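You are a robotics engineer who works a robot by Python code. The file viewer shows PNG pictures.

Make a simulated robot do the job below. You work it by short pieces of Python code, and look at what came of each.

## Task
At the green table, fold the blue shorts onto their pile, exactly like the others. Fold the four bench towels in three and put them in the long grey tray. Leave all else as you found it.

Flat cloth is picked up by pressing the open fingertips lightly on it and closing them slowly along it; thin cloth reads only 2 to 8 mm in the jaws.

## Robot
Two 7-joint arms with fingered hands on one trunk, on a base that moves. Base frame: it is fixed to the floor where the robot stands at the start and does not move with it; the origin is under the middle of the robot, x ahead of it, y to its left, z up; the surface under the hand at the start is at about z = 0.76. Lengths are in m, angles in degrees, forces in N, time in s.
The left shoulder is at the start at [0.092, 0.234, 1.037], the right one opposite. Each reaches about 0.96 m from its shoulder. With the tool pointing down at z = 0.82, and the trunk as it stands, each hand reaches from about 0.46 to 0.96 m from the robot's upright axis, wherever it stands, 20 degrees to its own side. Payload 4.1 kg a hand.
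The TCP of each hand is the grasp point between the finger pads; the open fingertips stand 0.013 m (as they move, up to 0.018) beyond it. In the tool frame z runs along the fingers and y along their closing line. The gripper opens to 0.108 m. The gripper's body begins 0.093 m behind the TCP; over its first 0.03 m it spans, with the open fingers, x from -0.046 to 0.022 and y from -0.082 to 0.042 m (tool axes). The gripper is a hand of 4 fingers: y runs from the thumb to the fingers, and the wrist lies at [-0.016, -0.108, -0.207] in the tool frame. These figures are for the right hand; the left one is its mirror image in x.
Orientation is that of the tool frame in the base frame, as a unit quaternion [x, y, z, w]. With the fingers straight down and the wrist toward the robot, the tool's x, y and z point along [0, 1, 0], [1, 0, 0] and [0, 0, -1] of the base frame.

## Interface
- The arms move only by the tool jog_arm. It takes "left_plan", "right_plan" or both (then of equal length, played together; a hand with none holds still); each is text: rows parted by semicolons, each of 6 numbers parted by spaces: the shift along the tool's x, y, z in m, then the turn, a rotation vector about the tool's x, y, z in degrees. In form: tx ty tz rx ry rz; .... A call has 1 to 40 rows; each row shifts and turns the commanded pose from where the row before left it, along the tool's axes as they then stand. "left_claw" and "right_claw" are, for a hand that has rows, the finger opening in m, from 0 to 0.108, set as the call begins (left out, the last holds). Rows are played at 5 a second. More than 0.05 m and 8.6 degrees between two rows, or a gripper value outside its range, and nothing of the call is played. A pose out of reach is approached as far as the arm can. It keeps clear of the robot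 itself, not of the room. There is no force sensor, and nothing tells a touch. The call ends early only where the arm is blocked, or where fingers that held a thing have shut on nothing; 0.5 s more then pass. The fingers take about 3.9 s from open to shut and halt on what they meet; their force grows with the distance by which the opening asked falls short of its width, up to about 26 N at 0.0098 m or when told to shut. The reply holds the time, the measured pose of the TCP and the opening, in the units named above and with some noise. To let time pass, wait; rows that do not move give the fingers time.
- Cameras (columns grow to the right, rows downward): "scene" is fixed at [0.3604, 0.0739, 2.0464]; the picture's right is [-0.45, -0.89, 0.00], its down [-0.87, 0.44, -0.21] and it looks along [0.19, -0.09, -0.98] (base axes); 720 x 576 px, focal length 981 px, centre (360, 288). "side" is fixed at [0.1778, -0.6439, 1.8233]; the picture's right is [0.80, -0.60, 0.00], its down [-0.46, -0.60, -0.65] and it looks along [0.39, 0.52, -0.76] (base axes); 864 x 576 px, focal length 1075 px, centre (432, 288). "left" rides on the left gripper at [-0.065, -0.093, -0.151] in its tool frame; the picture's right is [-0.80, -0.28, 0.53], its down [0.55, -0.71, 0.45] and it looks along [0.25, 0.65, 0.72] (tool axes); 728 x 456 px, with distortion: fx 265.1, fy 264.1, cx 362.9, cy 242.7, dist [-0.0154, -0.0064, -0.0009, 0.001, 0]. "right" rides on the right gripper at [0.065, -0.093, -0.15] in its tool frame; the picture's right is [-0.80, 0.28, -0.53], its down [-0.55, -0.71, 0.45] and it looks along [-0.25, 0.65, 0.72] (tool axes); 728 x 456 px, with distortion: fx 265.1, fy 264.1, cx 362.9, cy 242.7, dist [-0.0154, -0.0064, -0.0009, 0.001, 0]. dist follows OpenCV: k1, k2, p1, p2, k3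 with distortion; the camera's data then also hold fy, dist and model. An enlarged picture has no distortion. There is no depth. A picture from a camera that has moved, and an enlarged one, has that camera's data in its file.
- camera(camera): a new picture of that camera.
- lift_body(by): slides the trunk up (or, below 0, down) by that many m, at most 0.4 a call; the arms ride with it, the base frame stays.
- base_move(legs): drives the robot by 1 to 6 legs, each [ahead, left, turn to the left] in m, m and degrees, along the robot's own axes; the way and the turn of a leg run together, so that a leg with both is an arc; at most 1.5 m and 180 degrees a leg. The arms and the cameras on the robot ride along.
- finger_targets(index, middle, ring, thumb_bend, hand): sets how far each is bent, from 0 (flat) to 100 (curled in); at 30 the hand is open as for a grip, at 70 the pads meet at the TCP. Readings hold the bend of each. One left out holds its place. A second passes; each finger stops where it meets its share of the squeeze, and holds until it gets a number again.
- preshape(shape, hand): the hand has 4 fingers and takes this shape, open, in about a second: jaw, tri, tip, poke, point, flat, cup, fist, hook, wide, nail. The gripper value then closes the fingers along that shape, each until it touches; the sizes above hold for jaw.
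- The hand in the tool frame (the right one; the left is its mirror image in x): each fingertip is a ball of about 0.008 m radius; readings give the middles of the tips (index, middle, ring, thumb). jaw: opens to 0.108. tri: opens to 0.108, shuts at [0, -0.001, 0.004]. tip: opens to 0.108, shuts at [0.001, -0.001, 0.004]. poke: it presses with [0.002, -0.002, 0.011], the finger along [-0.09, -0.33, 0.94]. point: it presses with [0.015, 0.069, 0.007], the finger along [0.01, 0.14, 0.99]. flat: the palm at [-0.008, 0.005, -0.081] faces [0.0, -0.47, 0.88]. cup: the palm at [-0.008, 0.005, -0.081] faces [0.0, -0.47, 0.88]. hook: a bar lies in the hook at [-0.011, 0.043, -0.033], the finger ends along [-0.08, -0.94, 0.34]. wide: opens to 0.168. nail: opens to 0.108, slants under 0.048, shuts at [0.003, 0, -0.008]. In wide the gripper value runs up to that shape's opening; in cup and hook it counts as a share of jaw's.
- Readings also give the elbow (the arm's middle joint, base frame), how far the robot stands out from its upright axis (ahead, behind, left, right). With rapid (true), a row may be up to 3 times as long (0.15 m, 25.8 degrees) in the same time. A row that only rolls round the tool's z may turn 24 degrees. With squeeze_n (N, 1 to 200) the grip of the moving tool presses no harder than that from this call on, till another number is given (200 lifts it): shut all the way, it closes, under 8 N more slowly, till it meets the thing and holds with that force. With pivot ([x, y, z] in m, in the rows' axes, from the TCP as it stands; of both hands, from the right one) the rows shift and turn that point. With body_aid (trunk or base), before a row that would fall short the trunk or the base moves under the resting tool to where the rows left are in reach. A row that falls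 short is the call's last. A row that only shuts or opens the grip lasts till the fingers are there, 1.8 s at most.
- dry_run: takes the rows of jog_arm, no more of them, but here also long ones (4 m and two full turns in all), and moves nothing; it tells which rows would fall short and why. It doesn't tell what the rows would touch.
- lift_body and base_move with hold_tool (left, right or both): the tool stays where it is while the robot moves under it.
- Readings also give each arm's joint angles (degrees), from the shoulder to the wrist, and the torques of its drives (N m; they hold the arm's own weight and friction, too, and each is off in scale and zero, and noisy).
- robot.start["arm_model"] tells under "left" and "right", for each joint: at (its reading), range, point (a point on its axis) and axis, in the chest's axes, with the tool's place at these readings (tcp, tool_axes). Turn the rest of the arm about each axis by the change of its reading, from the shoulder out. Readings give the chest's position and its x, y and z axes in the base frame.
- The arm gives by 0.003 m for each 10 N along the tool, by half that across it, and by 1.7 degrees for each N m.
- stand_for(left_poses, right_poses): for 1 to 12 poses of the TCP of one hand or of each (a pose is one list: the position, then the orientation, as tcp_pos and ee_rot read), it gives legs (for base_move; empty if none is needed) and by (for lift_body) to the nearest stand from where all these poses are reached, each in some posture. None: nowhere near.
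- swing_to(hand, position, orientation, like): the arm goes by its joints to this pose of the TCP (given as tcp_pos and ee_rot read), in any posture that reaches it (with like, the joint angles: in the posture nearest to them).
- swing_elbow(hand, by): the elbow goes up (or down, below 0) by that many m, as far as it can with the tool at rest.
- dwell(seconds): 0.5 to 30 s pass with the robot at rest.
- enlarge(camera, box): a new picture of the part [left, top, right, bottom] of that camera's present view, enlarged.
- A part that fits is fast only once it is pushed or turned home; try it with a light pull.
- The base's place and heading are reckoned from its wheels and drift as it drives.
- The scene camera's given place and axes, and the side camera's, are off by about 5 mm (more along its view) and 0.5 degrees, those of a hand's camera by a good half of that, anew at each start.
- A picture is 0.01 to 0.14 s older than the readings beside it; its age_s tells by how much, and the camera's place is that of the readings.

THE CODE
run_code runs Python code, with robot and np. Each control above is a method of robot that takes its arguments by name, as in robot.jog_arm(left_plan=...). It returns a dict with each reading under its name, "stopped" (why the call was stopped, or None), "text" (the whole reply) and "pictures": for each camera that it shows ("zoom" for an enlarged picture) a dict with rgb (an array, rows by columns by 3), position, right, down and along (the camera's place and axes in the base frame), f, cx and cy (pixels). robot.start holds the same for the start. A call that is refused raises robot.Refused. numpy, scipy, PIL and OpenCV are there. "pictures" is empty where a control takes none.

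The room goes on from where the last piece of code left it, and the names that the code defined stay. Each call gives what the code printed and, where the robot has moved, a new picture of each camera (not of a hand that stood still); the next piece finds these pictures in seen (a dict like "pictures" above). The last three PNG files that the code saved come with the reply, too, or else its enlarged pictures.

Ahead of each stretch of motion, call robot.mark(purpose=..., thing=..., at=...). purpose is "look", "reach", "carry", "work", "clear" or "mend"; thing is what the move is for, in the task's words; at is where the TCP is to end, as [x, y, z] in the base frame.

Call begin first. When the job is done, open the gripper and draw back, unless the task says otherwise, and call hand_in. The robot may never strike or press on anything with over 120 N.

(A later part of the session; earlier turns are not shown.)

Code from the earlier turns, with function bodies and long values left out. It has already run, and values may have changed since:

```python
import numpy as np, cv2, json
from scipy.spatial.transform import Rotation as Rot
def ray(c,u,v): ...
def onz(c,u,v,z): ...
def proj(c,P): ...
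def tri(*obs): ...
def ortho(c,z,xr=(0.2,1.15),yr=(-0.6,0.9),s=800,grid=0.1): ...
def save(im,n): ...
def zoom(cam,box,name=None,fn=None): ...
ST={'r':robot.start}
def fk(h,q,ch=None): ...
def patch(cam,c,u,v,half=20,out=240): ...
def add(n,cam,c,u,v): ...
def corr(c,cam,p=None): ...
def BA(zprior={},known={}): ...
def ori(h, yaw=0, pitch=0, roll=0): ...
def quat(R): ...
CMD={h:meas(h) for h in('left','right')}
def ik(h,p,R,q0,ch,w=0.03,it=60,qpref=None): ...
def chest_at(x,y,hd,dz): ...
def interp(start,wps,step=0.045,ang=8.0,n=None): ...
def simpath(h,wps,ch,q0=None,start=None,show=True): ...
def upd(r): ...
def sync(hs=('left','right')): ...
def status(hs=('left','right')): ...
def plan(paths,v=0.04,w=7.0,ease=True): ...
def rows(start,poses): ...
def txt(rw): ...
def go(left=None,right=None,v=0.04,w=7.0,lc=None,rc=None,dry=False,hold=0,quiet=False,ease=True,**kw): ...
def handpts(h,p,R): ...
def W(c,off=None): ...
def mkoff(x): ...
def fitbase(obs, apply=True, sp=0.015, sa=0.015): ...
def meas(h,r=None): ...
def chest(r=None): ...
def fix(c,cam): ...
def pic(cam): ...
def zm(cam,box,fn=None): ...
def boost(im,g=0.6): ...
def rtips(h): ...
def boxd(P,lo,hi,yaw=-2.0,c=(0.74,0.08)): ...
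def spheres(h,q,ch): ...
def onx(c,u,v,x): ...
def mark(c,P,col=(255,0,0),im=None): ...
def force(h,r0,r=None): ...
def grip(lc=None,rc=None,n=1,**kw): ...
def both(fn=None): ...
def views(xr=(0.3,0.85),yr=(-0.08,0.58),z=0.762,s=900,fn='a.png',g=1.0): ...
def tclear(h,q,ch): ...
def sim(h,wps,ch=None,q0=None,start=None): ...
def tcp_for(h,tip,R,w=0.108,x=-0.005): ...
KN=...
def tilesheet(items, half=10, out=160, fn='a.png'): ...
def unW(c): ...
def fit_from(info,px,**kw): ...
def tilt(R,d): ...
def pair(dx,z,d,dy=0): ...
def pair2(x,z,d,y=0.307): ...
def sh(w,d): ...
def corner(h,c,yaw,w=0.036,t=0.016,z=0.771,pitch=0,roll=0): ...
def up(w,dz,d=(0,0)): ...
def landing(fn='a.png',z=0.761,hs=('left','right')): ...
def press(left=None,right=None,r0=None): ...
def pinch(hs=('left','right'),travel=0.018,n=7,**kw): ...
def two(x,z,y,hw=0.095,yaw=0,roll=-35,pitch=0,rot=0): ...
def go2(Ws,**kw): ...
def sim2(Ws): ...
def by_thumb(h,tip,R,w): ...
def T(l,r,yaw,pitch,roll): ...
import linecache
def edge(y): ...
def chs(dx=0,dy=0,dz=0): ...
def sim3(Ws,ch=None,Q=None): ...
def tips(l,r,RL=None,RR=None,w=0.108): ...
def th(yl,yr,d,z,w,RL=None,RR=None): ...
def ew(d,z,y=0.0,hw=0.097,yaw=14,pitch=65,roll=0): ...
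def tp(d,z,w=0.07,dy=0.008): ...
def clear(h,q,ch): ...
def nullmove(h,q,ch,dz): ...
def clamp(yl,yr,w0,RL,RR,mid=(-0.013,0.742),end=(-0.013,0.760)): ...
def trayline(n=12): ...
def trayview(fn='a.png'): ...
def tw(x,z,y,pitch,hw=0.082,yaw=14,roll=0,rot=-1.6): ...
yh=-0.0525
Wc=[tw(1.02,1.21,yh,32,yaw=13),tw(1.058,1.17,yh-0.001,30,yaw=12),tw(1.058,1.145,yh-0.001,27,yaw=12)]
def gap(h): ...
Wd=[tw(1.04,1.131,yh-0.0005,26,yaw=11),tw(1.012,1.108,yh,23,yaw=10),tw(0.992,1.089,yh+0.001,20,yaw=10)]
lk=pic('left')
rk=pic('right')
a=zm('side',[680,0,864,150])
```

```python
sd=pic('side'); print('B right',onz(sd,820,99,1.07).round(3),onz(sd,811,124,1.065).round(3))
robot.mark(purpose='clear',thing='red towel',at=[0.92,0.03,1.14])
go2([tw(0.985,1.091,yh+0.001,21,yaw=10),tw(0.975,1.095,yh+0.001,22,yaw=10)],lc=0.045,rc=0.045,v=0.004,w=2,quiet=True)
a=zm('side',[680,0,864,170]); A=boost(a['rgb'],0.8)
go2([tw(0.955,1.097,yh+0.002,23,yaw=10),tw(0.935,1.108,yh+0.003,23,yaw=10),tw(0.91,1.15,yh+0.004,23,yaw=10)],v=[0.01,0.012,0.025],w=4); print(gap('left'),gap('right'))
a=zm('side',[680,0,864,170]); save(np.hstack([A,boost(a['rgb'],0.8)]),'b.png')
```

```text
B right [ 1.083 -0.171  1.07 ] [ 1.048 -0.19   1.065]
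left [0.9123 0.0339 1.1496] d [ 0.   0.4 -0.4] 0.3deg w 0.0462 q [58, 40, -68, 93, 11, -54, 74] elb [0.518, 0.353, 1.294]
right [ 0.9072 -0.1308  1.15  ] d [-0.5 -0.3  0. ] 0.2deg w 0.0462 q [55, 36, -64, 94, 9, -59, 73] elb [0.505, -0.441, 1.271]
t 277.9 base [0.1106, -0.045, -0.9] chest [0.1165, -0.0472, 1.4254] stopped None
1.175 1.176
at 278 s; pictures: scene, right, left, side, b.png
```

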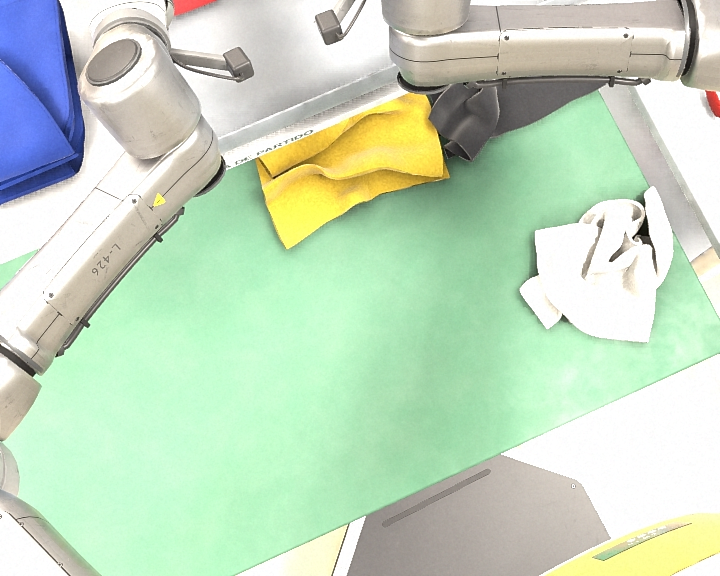

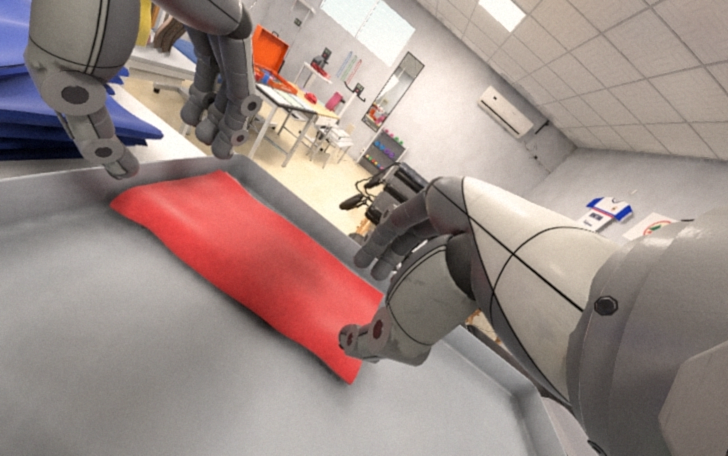

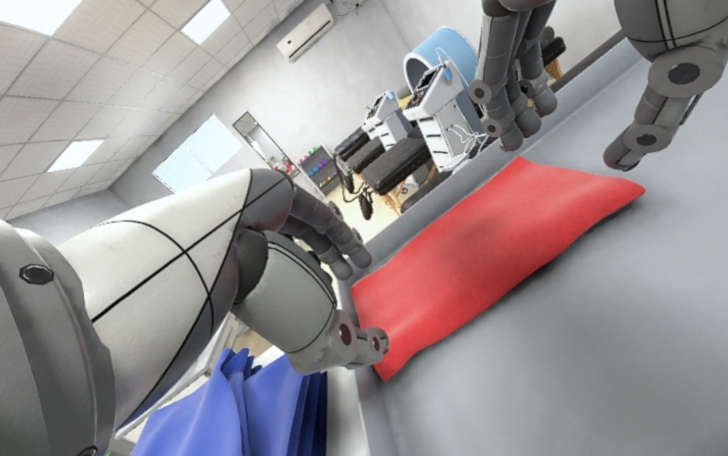

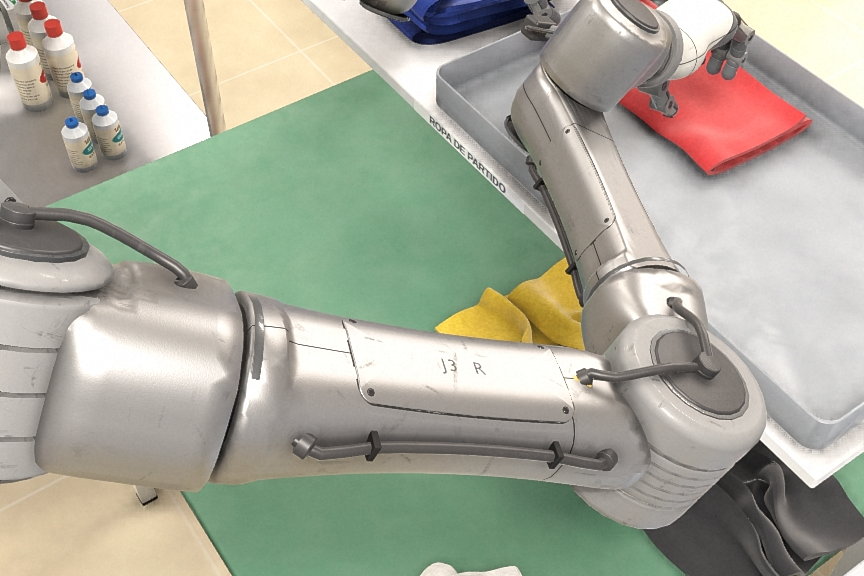

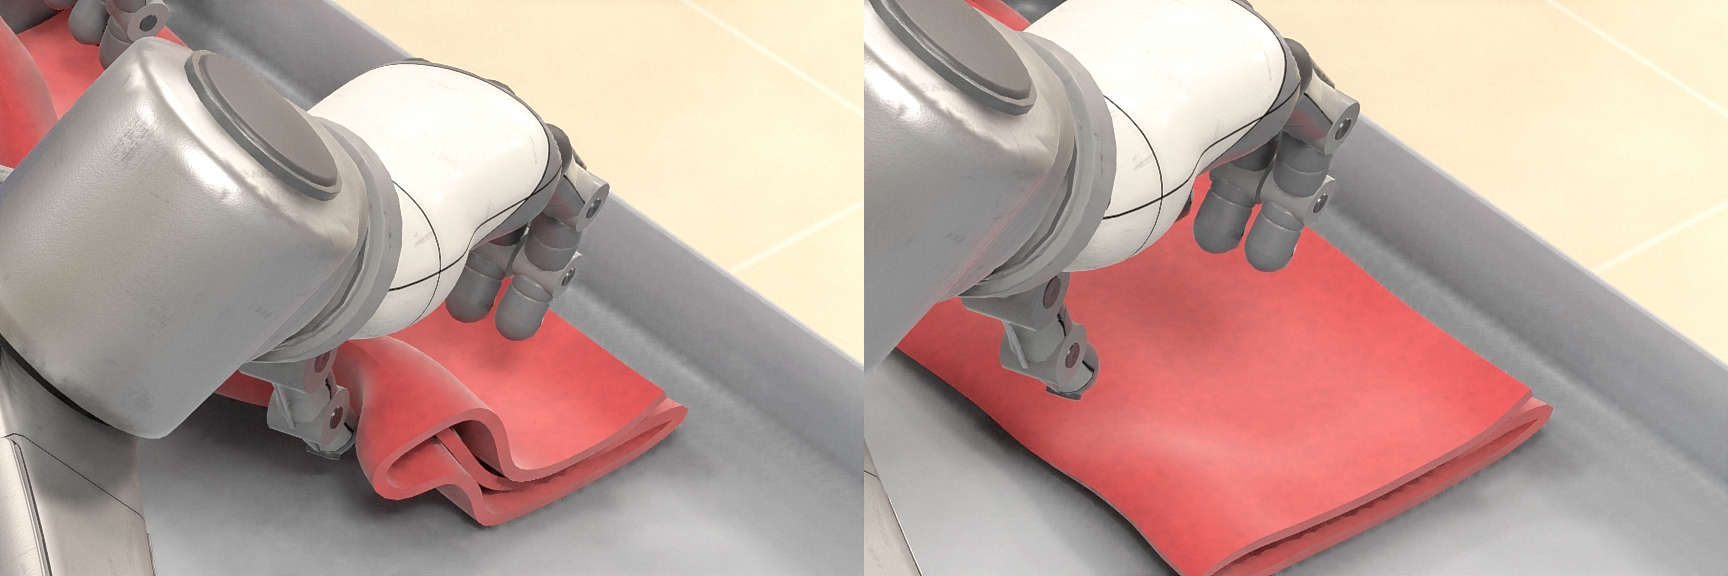

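```python
lk=pic('left');rk=pic('right');sd=pic('side')
print('C left',tri((lk,385,381),(rk,110,206)),'C right',tri((lk,645,190),(rk,352,383)),onz(sd,708,173,1.065).round(4),'D left',tri((lk,352,288),(rk,224,171)),'D right',onz(lk,520,156,1.075).round(3))
robot.mark(purpose='reach',thing='yellow towel, two near corners',at=[0.725,-0.015,0.772])
r=upd(robot.base_move(legs=[[-0.19,-0.05,0]])); sync()
go2([two(0.60,1.13,-0.105,hw=0.105,yaw=25,roll=0,pitch=12)],lc=0.04,rc=0.04,v=0.04)
r=upd(robot.lift_body(by=-0.235)); sync(); status()
```

```text
C left (array([0.9243, 0.076 , 1.0581]), [0.0002, 0.0002]) C right (array([ 0.9123, -0.1832,  1.0646]), [0.0012, 0.0012]) [ 0.9017 -0.1768  1.065 ] D left (array([1.0595, 0.0706, 1.0746]), [0.0009, 0.0009]) D right [ 1.051 -0.195  1.075]
left [5.9960e-01 3.0000e-04 1.1304e+00] d [-0.4  0.3  0.4] 0.2deg w 0.0407 q [57, 52, -72, 114, 25, -53, 66] elb [0.291, 0.377, 1.327]
right [ 0.6004 -0.2099  1.1302] d [0.4 0.1 0.2] 0.2deg w 0.0403 q [53, 51, -67, 114, 25, -56, 62] elb [0.273, -0.573, 1.305]
t 281.9 base [-0.0816, -0.0968, -0.5] chest [-0.0767, -0.0951, 1.4246] stopped None
left [ 5.991e-01 -2.000e-04  8.963e-01] d [0. 0. 0.] 0.0deg w 0.0407 q [57, 52, -72, 114, 25, -53, 66] elb [0.292, 0.376, 1.093]
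right [ 0.5998 -0.2099  0.8962] d [0. 0. 0.] 0.0deg w 0.0403 q [53, 51, -67, 114, 25, -56, 62] elb [0.273, -0.573, 1.071]
t 285.3 base [-0.0816, -0.0968, -0.5] chest [-0.0781, -0.0951, 1.1908] stopped None
at 285 s; pictures: scene, right, left, side
```

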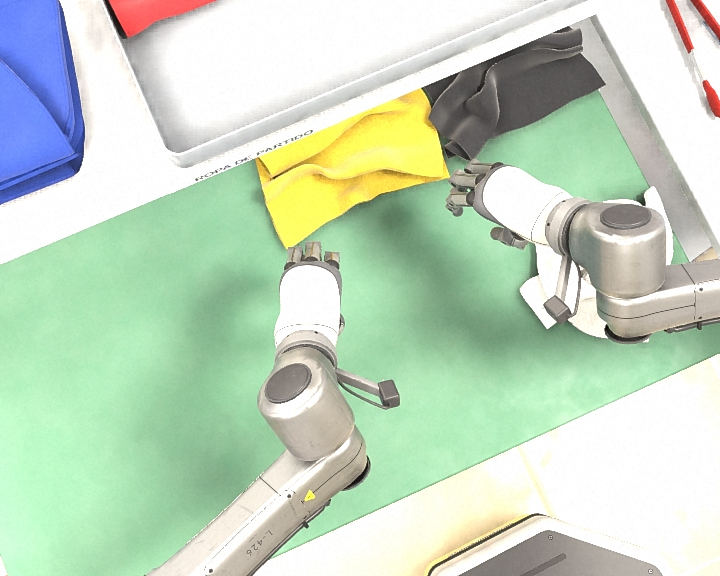

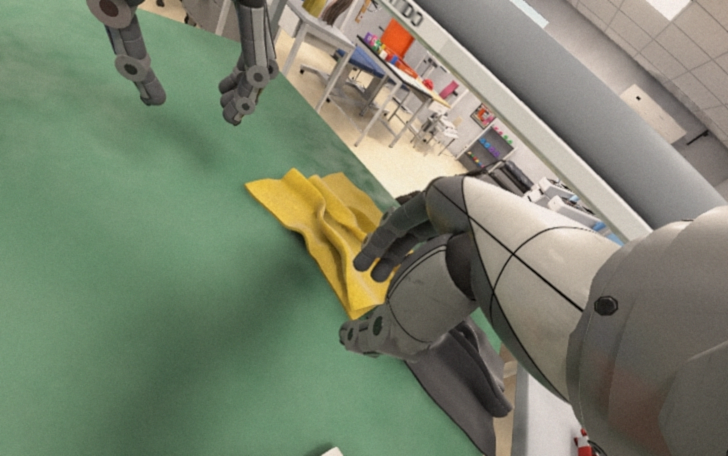

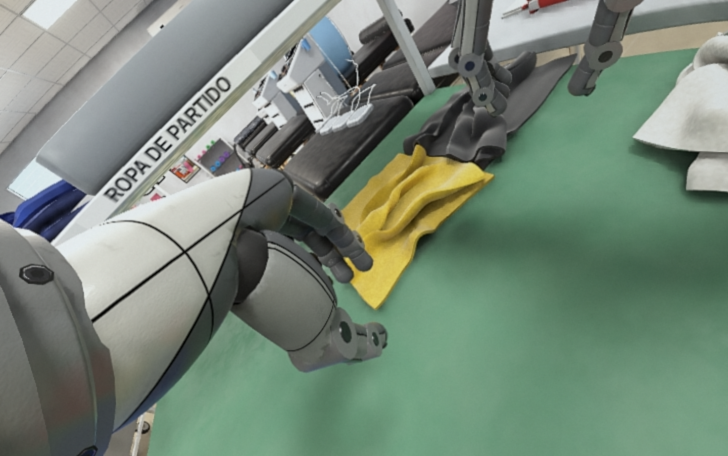

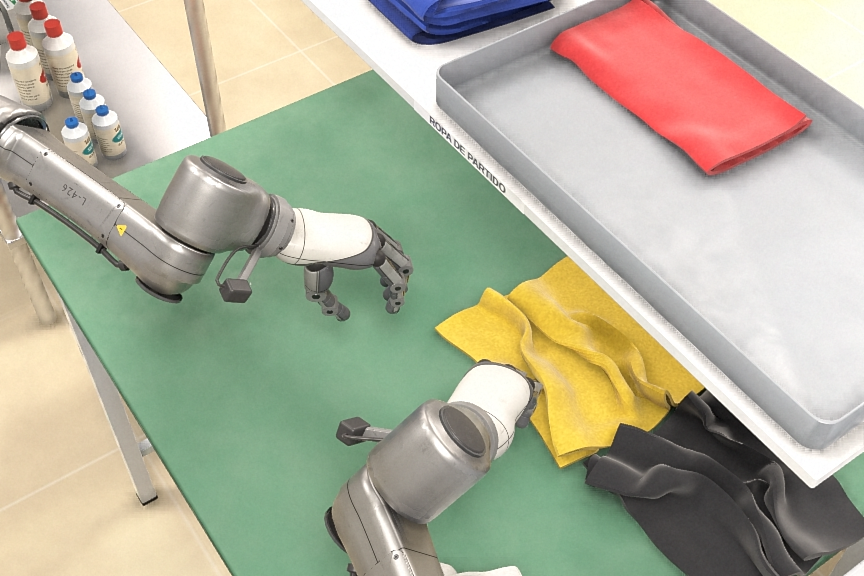

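```python
lk=pic('left');rk=pic('right')
info=tilesheet([(k,'right',rk,KN[k]) for k in('yL','yR')]+[(k,'left',lk,KN[k]) for k in('yL','yR')],half=15,out=200,fn='a.png')
a=zm('side',[515,385,635,475]); b=zm('left',[420,130,520,205]); c=zm('scene',[385,120,485,195]); d=zm('side',[425,275,545,365])
Z={'a':a,'b':b,'c':c,'d':d}
save(np.vstack([np.hstack([cv2.resize(x['rgb'],(800,600)) for x in(a,b)]),np.hstack([cv2.resize(x['rgb'],(800,600)) for x in(c,d)])]),'b.png')
print([x['rgb'].shape for x in(a,b,c,d)])
```

```text
[(576, 864, 3), (453, 728, 3), (576, 720, 3), (576, 864, 3)]
at 285 s; pictures: a.png, b.png
```

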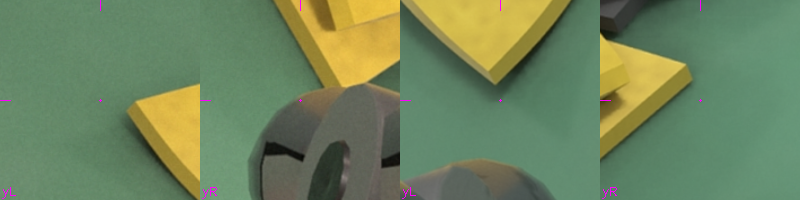

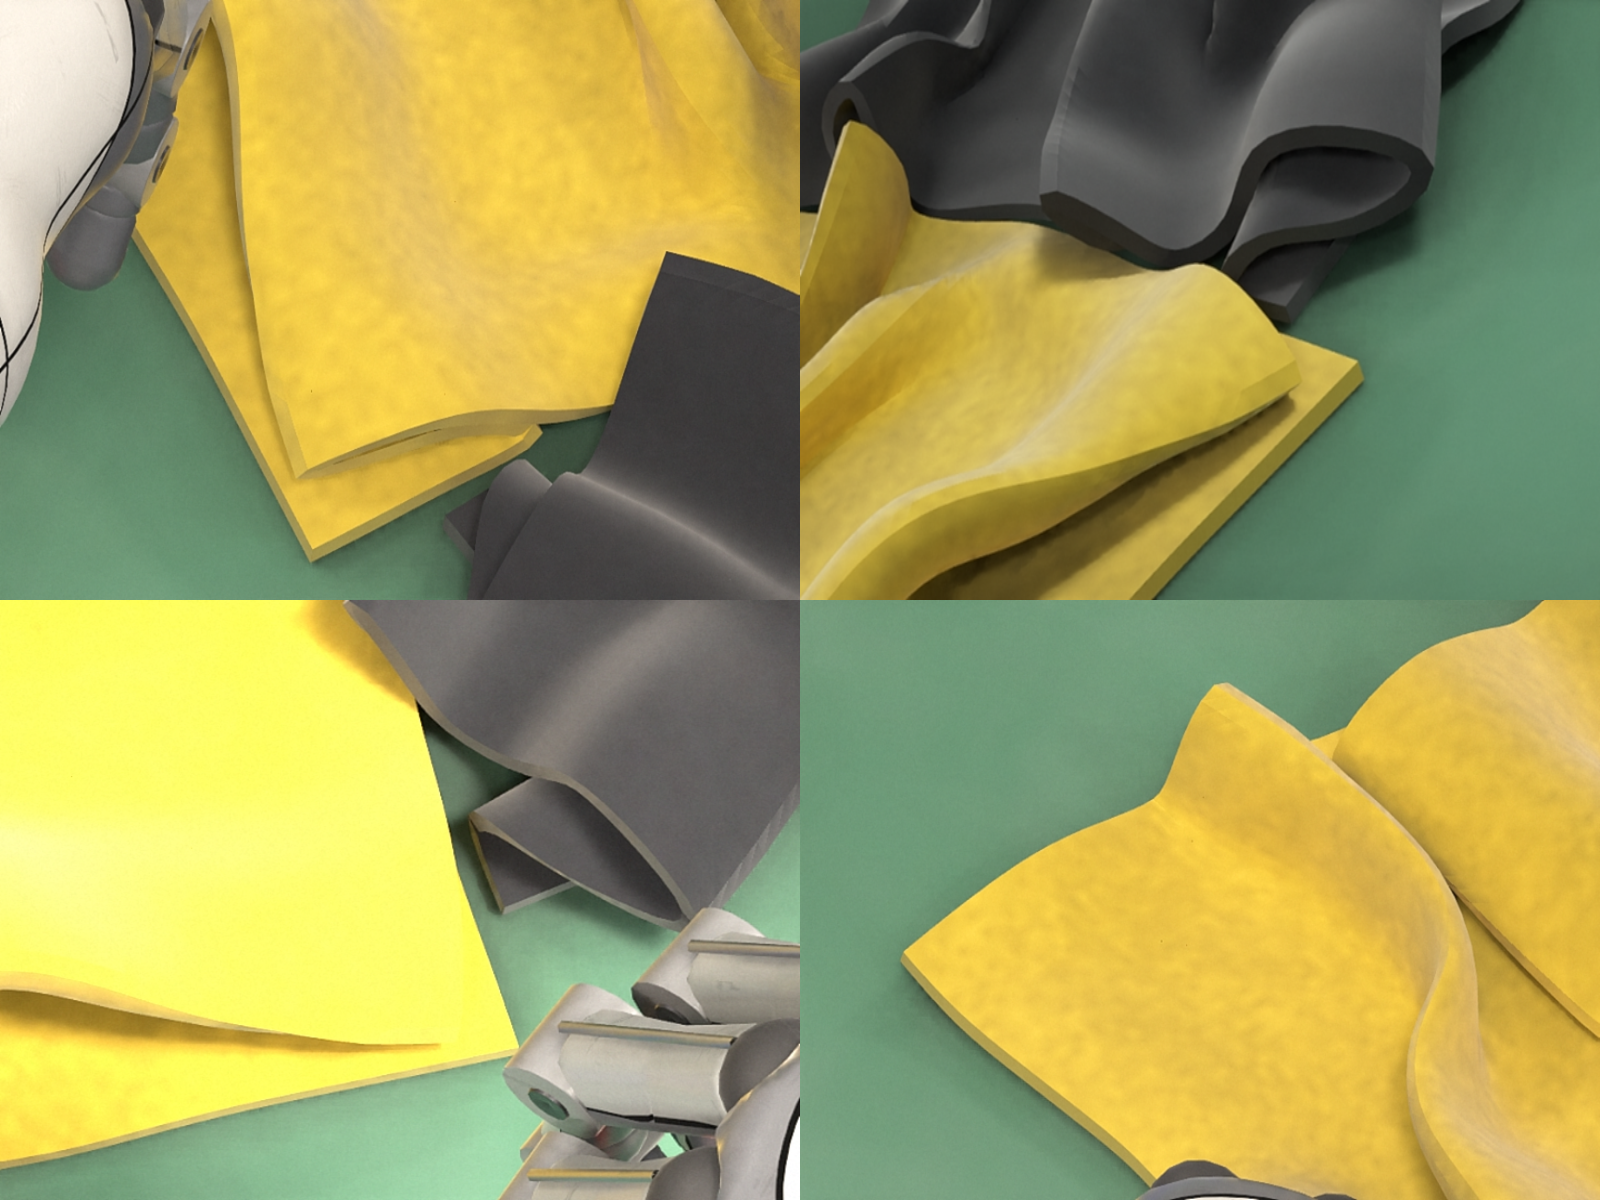

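```python
fit_from(info,[(135,101),None,(494,70),(686,63)]); status()
gL=corner('left',(0.699,0.0115),-44,w=0.038,t=0.018,z=0.771)
RS=ori('right',-3,0,0); sR=by_thumb('right',(0.712,-0.178,0.768),RS,0.05); print(gL[0],sR[0])
PL=[((0.67,-0.01,0.85),ori('left',-36,5,0)),up(gL,0.03)]
PR=[((0.68,-0.19,0.85),ori('right',8,5,0)),up(sR,0.03)]
sim('left',PL+[gL]); sim('right',PR+[sR])
sc,sd=views((0.62,0.9),(-0.3,0.06),0.765,2200,'a.png')
```

```text
offset mm,deg [-6.3  5.8] -0.1 res mm [ 0.5  2.4  0.8 -0.9 -0.3  4.2]
left [0.593  0.0044 0.8963] d [0. 0. 0.] 0.0deg w 0.0407 q [57, 52, -72, 114, 25, -53, 66] elb [0.292, 0.376, 1.093]
right [ 0.5934 -0.2053  0.8962] d [0. 0. 0.] 0.0deg w 0.0403 q [53, 51, -67, 114, 25, -56, 62] elb [0.273, -0.573, 1.071]
t 285.3 base [-0.0816, -0.0968, -0.5] chest [-0.0781, -0.0951, 1.1908] stopped None
[ 0.72998097 -0.02119831  0.771     ] [ 0.74505945 -0.17772983  0.771     ]
l [ 0.67 -0.01  0.85] e0.000 [ 68  44 -82  90  51 -37  41] elb [0.34 0.31 1.12] wr [0.58 0.08 1.05] shelf (0.064, 18) table (0.199, 2)
l [ 0.73  -0.021  0.801] e0.000 [ 74  30 -87  61  86 -33   3] elb [0.38 0.22 1.12] wr [0.66 0.07 1.01] shelf (0.022, 0) table (0.153, 18)
l [ 0.73  -0.021  0.771] e0.000 [ 72  27 -86  57  87 -31  -1] elb [0.38 0.21 1.1 ] wr [0.66 0.07 0.98] shelf (0.027, 0) table (0.123, 17)
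r [ 0.68 -0.19  0.85] e0.000 [ 59  36 -68  90  30 -62  67] elb [ 0.33 -0.48  1.06] wr [ 0.56 -0.22  1.05] shelf (0.059, 18) table (0.183, 2)
r [ 0.745 -0.178  0.801] e0.000 [ 64  22 -70  61  36 -59  66] elb [ 0.36 -0.39  1.05] wr [ 0.64 -0.19  1.01] shelf (0.028, 0) table (0.15, 2)
r [ 0.745 -0.178  0.771] e0.000 [ 62  20 -71  57  34 -55  66] elb [ 0.36 -0.37  1.04] wr [ 0.64 -0.19  0.98] shelf (0.033, 0) table (0.12, 2)
at 285 s; pictures: a.png
```

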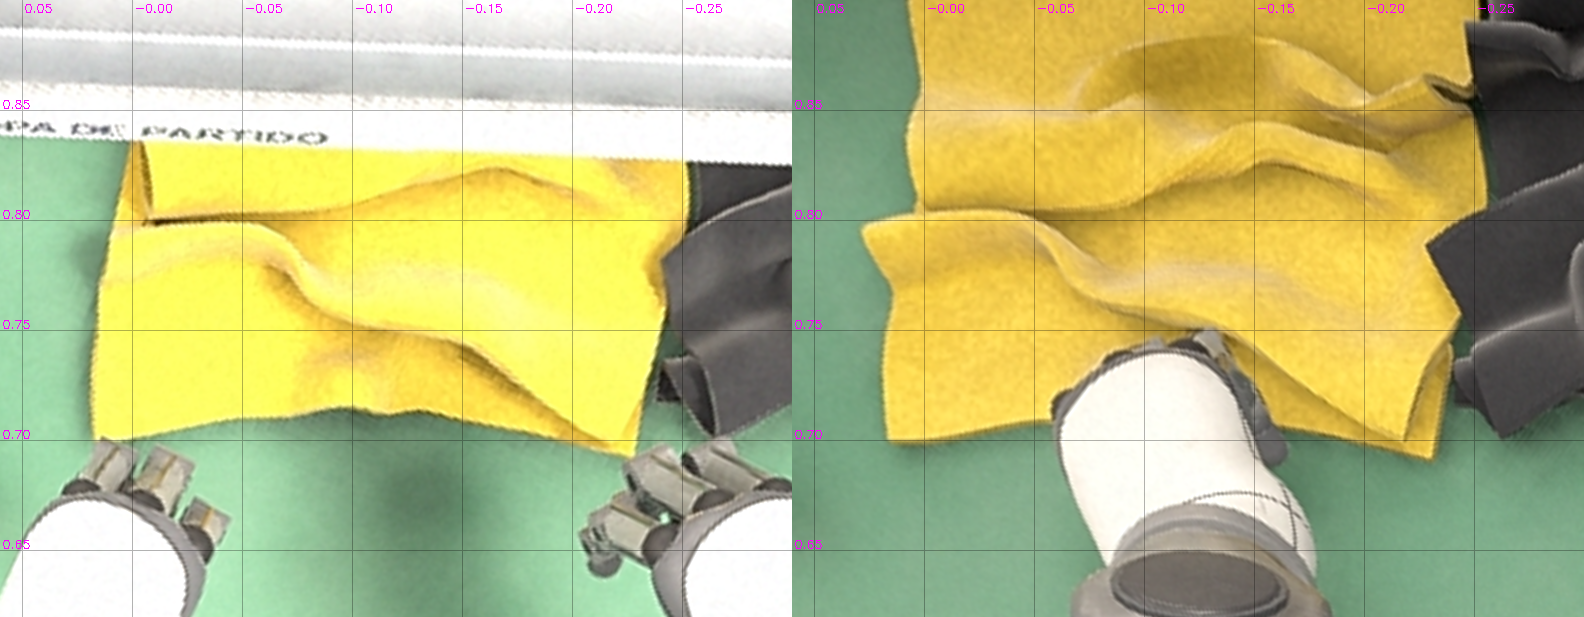

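```python
RS=ori('right',-8,0,0); sR=by_thumb('right',(0.719,-0.157,0.768),RS,0.056); print(sR[0])
PL=[((0.665,-0.008,0.845),ori('left',-36,8,0)),(gL[0]+[-0.002,0.002,0.024],ori('left',-44,3,0))]
PR=[((0.685,-0.18,0.85),ori('right',6,8,0)),(sR[0]+[-0.002,0,0.036],ori('right',-8,3,0))]
sim('left',PL+[gL]); sim('right',PR+[sR])
r0=go(left=PL,right=PR,lc=0.038,rc=0.056,v=[0.035,0.022],w=6)
landing('a.png',z=0.763)
```

```text
[ 0.754928  -0.1600297  0.771    ]
l [ 0.665 -0.008  0.845] e0.000 [ 65  45 -81  92  44 -35  45] elb [0.33 0.33 1.11] wr [0.56 0.09 1.03] shelf (0.071, 18) table (0.182, 2)
l [ 0.728 -0.019  0.795] e0.000 [ 74  32 -90  64  85 -26   6] elb [0.38 0.23 1.12] wr [0.65 0.07 1.  ] shelf (0.035, 0) table (0.149, 18)
l [ 0.73  -0.021  0.771] e0.000 [ 73  27 -89  57  90 -30   0] elb [0.38 0.21 1.11] wr [0.66 0.07 0.98] shelf (0.034, 0) table (0.123, 17)
r [ 0.685 -0.18   0.85 ] e0.000 [ 58  34 -68  89  24 -63  70] elb [ 0.33 -0.47  1.04] wr [ 0.55 -0.21  1.04] shelf (0.059, 18) table (0.172, 2)
r [ 0.753 -0.16   0.807] e0.000 [ 64  19 -69  58  29 -61  72] elb [ 0.36 -0.36  1.04] wr [ 0.63 -0.16  1.01] shelf (0.034, 0) table (0.145, 2)
r [ 0.755 -0.16   0.771] e0.000 [ 64  15 -70  49  33 -57  69] elb [ 0.36 -0.34  1.04] wr [ 0.65 -0.16  0.98] shelf (0.031, 0) table (0.119, 2)
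left [ 0.728  -0.0198  0.7942] d [ 0.1 -0.6 -0.8] 0.4deg w 0.0391 q [73, 33, -90, 66, 82, -26, 9] elb [0.373, 0.238, 1.124]
right [ 0.7527 -0.1593  0.8051] d [-0.3  0.7 -1.9] 0.5deg w 0.0528 q [64, 19, -68, 60, 29, -62, 72] elb [0.352, -0.367, 1.044]
t 288.0 base [-0.0816, -0.0968, -0.5] chest [-0.0764, -0.0946, 1.1898] stopped None
at 288 s; pictures: scene, right, left, side, a.png
```

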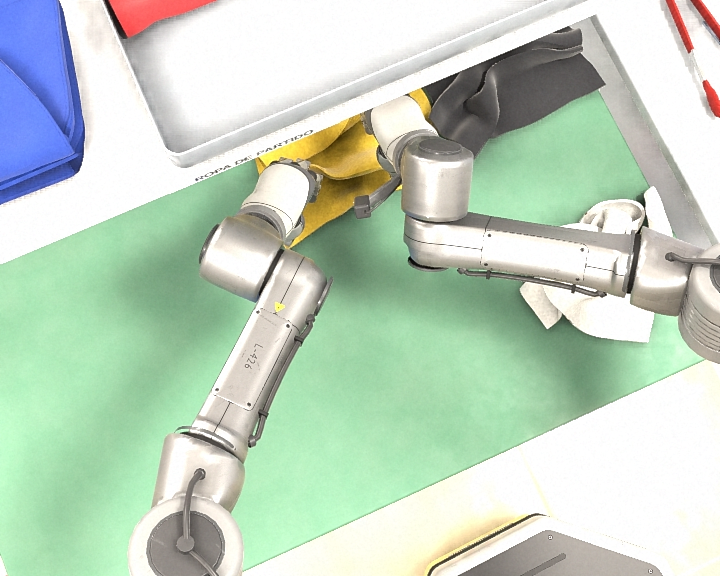

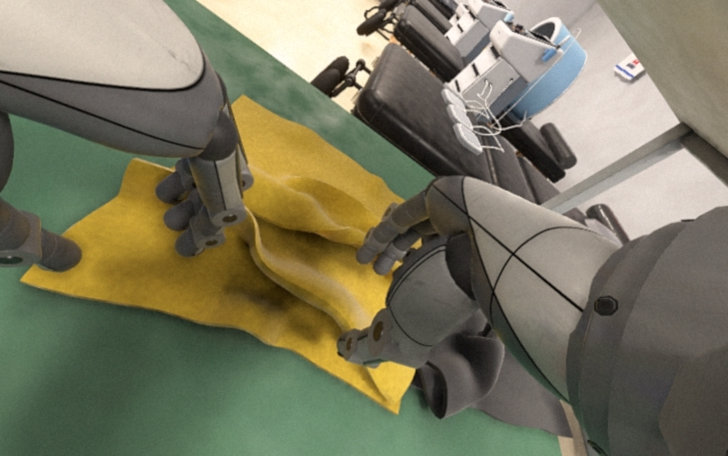

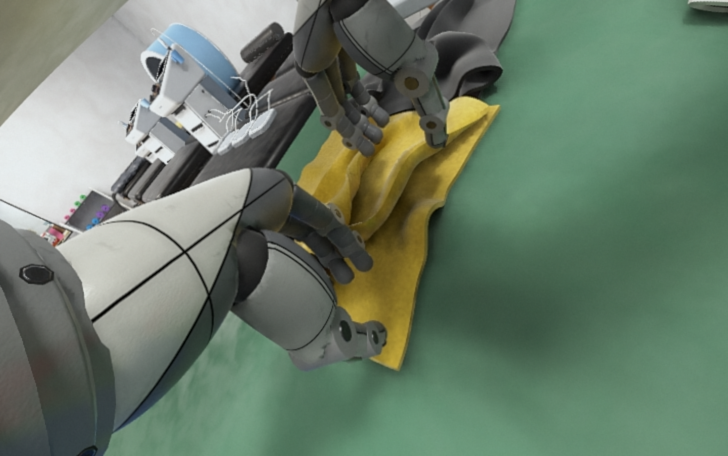

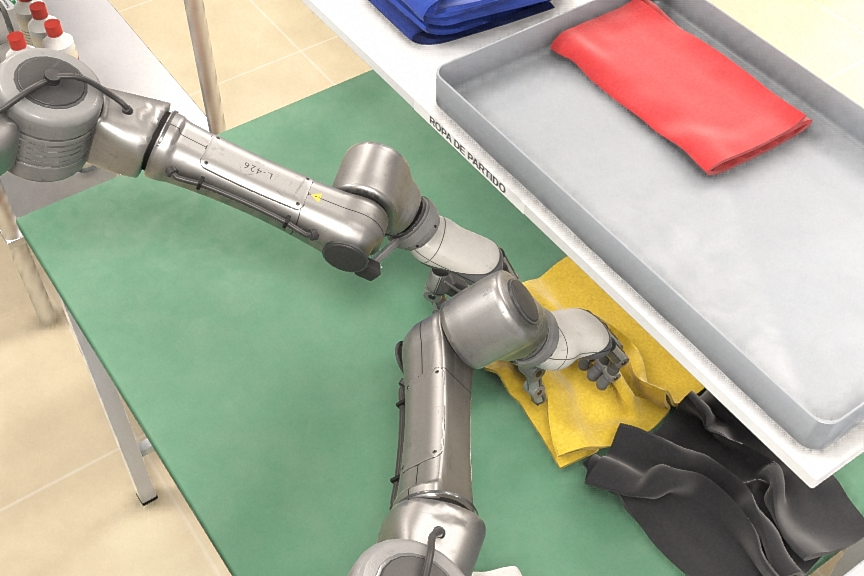

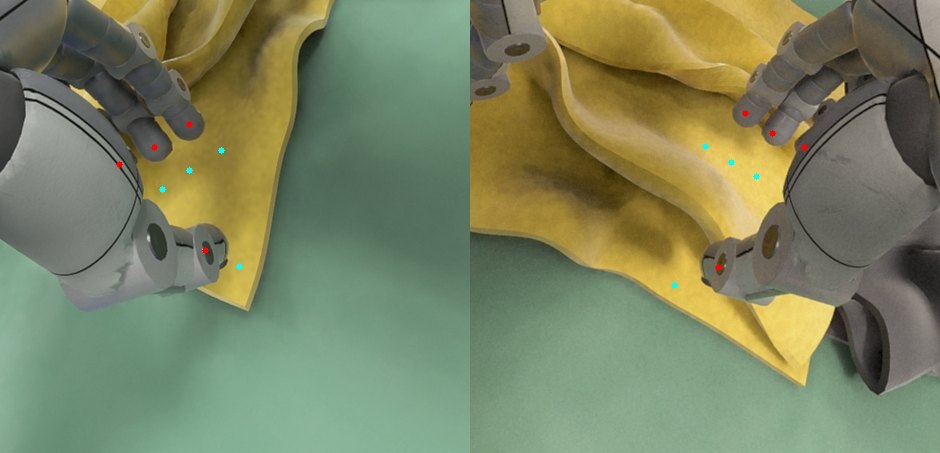

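```python
gL=(gL[0]+[0.002,0,0],gL[1]); sR=(sR[0]+[0.002,0,0.0005],sR[1])
press(gL,sR,r0)
pinch(('left',),travel=0.018,n=7)
robot.mark(purpose='work',thing='yellow towel, pull the pleat off its corner',at=[0.73,-0.157,0.772])
pl,Rl=CMD['left']; pr,Rr=CMD['right']; d=Rr[:,1]
n=10
Lp=[(pl+np.array([-0.055*(i+1)/n,0.006*(i+1)/n,0.02*min(1,(i+1)/4)]),Rl) for i in range(n)]; Rp=[(pr-d*0.026*(i+1)/n,Rr) for i in range(n)]
r=upd(robot.jog_arm(left_plan=txt(rows(CMD['left'],Lp+[Lp[-1]])),right_plan=txt(rows(CMD['right'],Rp+[Rp[-1]])),right_claw=0.108)); CMD['left']=Lp[-1]; CMD['right']=Rp[-1]; status()
both('a.png');
```

```text
left d [ 0.4 -0.8  3.8] tips z [0.7717 0.7717 0.7751 0.7722] [0.8 1.  6.1]
right d [-0.5  0.3  3.6] tips z [0.7716 0.7715 0.7734 0.7725] [ 3.3 -1.1  5.1]
left w 0.0 [69.0, 73.0, 72.0, 70.0] d [ 0.7 -0.4  3.6] [[-0.008, 0.005, 0.005], [0.011, -0.005, 0.003], [0.028, 0.0, 0.001], [-0.002, -0.003, 0.003]] None 292.1
left [ 0.6896 -0.0277  0.7908] d [-0.3 -0.  -0.2] 0.3deg w 0.0 q [74, 36, -93, 76, 72, -28, 22] elb [0.369, 0.255, 1.133]
right [ 0.7314 -0.1558  0.7746] d [0.2 0.6 3.1] 0.9deg w 0.1041 q [60, 18, -68, 61, 28, -62, 73] elb [0.343, -0.369, 1.024]
t 295.5 base [-0.0817, -0.0968, -0.5] chest [-0.0779, -0.0945, 1.1902] stopped None
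at 296 s; pictures: scene, right, left, side, a.png
```

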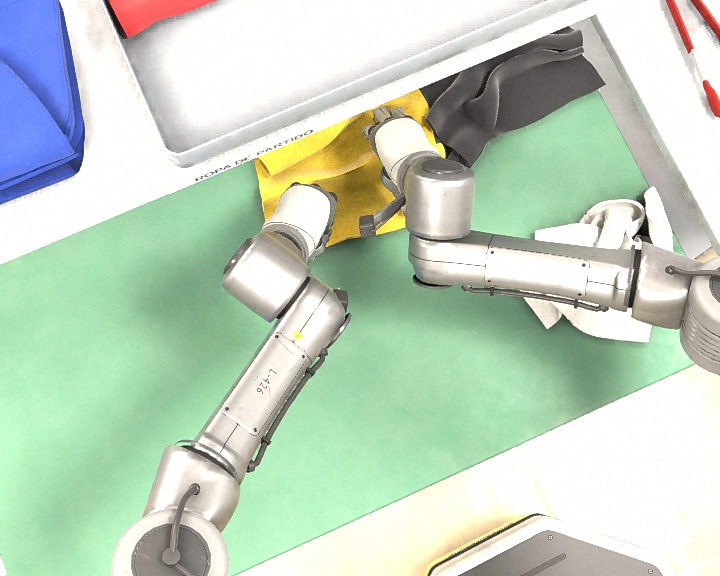

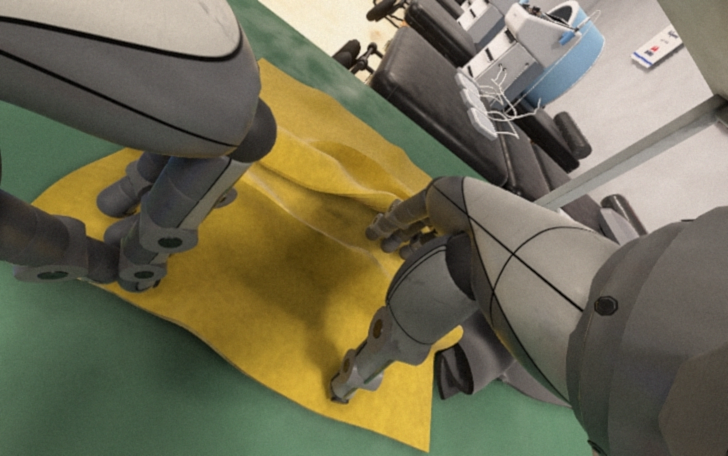

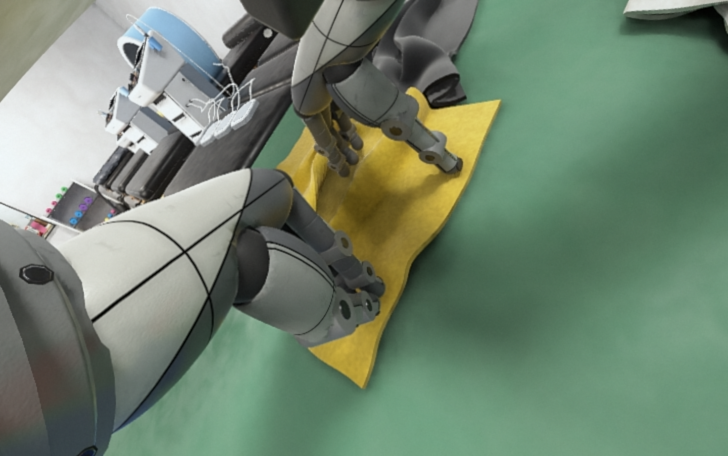

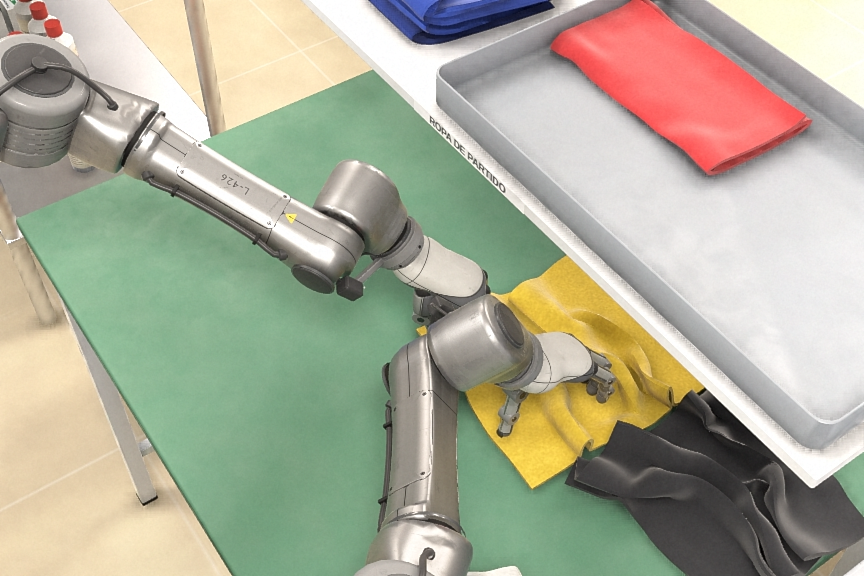

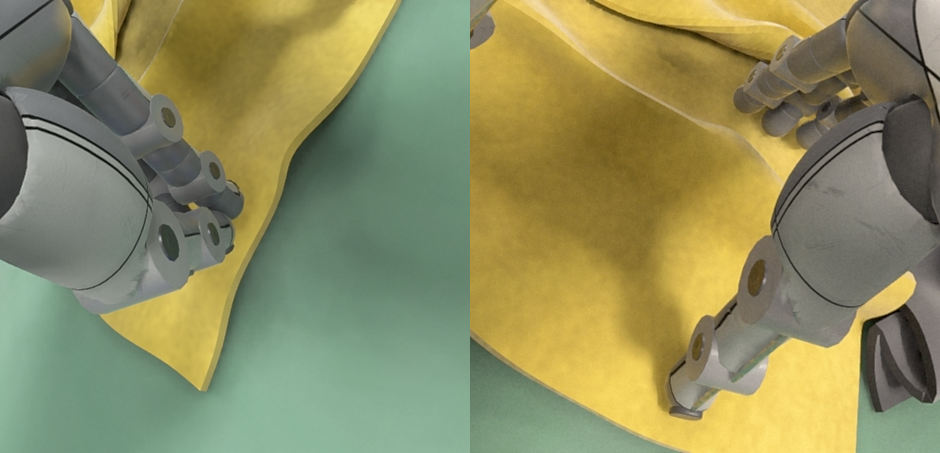

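```python
lk=pic('left');rk=pic('right');sd=pic('side')
print('yL',onz(lk,365,387,0.765).round(4),onz(sd,416,329,0.765).round(4),'yR',tri((lk,500,99),(rk,429,451),(sd,532,487)))
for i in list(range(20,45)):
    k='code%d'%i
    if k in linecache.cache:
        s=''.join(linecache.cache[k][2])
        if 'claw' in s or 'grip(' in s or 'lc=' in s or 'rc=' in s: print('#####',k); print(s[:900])
```

```text
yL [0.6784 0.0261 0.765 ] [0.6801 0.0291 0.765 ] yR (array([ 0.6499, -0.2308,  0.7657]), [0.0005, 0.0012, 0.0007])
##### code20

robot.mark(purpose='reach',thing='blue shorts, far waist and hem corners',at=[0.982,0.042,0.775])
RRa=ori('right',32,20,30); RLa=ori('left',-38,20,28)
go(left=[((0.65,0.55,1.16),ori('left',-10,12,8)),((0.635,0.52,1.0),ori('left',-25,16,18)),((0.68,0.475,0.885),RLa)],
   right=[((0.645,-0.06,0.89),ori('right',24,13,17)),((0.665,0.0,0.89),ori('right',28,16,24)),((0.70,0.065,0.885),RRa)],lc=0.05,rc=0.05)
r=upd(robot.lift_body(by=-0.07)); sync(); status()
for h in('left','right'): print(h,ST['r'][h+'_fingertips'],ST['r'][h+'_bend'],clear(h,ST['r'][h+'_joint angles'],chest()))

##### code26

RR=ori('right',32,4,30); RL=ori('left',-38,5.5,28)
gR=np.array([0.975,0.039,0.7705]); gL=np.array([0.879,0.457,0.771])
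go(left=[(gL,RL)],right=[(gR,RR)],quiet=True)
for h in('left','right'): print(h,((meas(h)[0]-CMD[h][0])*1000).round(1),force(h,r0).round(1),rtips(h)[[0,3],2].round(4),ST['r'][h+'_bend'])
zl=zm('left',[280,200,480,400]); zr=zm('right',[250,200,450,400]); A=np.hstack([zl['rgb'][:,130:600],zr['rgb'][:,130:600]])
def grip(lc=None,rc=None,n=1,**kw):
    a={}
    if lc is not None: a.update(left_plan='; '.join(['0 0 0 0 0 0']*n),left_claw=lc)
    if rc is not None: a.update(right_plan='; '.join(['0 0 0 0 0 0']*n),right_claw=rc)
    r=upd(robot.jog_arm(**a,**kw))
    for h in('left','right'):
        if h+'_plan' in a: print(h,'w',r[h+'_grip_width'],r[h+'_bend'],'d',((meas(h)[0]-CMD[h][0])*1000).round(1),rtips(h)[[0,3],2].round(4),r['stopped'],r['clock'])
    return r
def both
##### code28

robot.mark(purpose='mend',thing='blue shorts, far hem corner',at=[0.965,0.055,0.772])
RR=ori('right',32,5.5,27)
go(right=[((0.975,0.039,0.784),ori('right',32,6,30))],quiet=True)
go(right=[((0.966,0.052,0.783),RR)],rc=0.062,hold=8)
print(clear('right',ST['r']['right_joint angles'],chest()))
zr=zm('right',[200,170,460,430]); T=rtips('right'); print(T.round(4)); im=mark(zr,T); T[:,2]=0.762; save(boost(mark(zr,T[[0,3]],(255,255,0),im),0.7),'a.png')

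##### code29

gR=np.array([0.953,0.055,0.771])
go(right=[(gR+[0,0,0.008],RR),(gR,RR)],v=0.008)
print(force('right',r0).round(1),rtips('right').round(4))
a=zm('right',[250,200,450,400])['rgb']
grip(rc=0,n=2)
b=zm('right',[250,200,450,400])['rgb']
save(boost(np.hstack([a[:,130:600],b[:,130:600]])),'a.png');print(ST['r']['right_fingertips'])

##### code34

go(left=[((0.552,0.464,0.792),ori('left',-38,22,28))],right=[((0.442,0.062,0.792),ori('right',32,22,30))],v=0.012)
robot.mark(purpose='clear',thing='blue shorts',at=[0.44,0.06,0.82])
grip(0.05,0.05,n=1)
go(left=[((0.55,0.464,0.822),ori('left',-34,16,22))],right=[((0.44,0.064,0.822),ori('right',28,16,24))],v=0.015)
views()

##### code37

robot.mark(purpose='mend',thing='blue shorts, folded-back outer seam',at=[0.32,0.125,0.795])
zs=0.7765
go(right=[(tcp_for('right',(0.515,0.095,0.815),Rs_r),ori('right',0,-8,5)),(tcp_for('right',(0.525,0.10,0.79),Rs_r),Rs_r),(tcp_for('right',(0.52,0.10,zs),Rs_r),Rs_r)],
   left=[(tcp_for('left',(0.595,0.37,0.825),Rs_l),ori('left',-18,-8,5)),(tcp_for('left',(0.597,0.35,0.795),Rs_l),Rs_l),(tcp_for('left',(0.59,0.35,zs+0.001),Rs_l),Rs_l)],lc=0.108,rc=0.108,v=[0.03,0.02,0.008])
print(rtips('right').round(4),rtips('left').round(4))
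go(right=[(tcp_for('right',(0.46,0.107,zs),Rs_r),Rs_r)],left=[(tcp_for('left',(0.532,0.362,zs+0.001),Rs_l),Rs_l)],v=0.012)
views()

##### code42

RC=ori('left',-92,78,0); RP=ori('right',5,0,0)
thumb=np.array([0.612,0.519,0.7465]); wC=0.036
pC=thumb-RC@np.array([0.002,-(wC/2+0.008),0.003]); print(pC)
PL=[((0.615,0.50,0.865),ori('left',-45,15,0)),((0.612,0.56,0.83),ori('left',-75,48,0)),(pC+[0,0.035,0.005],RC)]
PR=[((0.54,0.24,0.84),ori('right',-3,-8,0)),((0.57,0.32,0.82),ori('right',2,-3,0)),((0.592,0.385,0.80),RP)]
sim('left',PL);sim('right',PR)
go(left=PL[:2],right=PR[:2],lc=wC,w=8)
at 296 s; pictures: none, as the robot has not moved
```

```python
robot.mark(purpose='mend',thing='yellow towel, take it by its near edge',at=[0.68,-0.01,0.775])
def tq(l,r,pitch,yaw=10,rot=0,w=0.07):
    Rz=Rot.from_euler('z',rot,degrees=True).as_matrix()
    return tips(l,r,Rz@ori('left',-yaw,pitch,0),Rz@ori('right',yaw,pitch,0),w)
fl=np.array([0.722,-0.014]); fr=np.array([0.697,-0.197])
w0=(up(CMD['left'],0.012),up(CMD['right'],0.025))
w1=tq((*fl,0.80),(*fr,0.803),-6,rot=-6); w2=tq((*fl,0.79),(*fr,0.79),-6,rot=-6)
sim3([w0,w1,w2,tq((0.62,0.045,0.77),(0.612,-0.14,0.77),-6,rot=-2.2)])
r0=go2([w0,w1,w2],lc=0.07,rc=0.07,v=[0.012,0.012,0.008],w=4,hold=1)
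landing('a.png',z=0.763)
```

```text
l [ 0.69  -0.028  0.803] e0.000 [ 75  36 -93  76  74 -29  21] elb [0.37 0.26 1.14] wr [0.62 0.06 1.01] shelf (0.059, 0) table (0.155, 18)
l [ 0.681 -0.002  0.808] e0.000 [ 74  37 -91  80  55 -46  60] elb [0.37 0.26 1.13] wr [0.6  0.04 1.03] shelf (0.063, 0) table (0.155, 18)
l [ 0.681 -0.002  0.798] e0.000 [ 73  36 -91  79  54 -46  60] elb [0.37 0.26 1.13] wr [0.6  0.04 1.02] shelf (0.076, 0) table (0.145, 17)
l [0.579 0.054 0.778] e0.000 [ 65  50 -91 103  37 -52  77] elb [0.32 0.35 1.12] wr [0.5  0.09 1.  ] shelf (0.094, 0) table (0.125, 18)
r [ 0.731 -0.156  0.796] e0.000 [ 62  19 -67  62  30 -65  72] elb [ 0.36 -0.37  1.03] wr [ 0.62 -0.16  1.  ] shelf (0.046, 0) table (0.144, 2)
r [ 0.655 -0.2    0.811] e0.000 [ 57  33 -65  87  38 -70  62] elb [ 0.33 -0.47  1.04] wr [ 0.57 -0.22  1.03] shelf (0.054, 0) table (0.151, 17)
r [ 0.655 -0.2    0.798] e0.000 [ 56  33 -65  85  37 -68  62] elb [ 0.33 -0.46  1.03] wr [ 0.57 -0.22  1.02] shelf (0.09, 0) table (0.145, 17)
r [ 0.57  -0.146  0.778] e0.000 [ 51  31 -68  99  29 -75  70] elb [ 0.31 -0.47  1.  ] wr [ 0.49 -0.17  1.  ] shelf (0.104, 0) table (0.125, 17)
left [ 0.6817 -0.0029  0.7973] d [ 0.4 -0.6 -1.2] 0.4deg w 0.0697 q [72, 37, -91, 81, 53, -46, 61] elb [0.365, 0.263, 1.127]
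right [ 0.6542 -0.2004  0.7973] d [-0.5 -0.4 -1.2] 0.3deg w 0.069 q [56, 33, -66, 86, 37, -68, 64] elb [0.321, -0.47, 1.035]
t 298.8 base [-0.0816, -0.0968, -0.5] chest [-0.0768, -0.095, 1.1912] stopped None
at 299 s; pictures: scene, right, left, side, a.png
```

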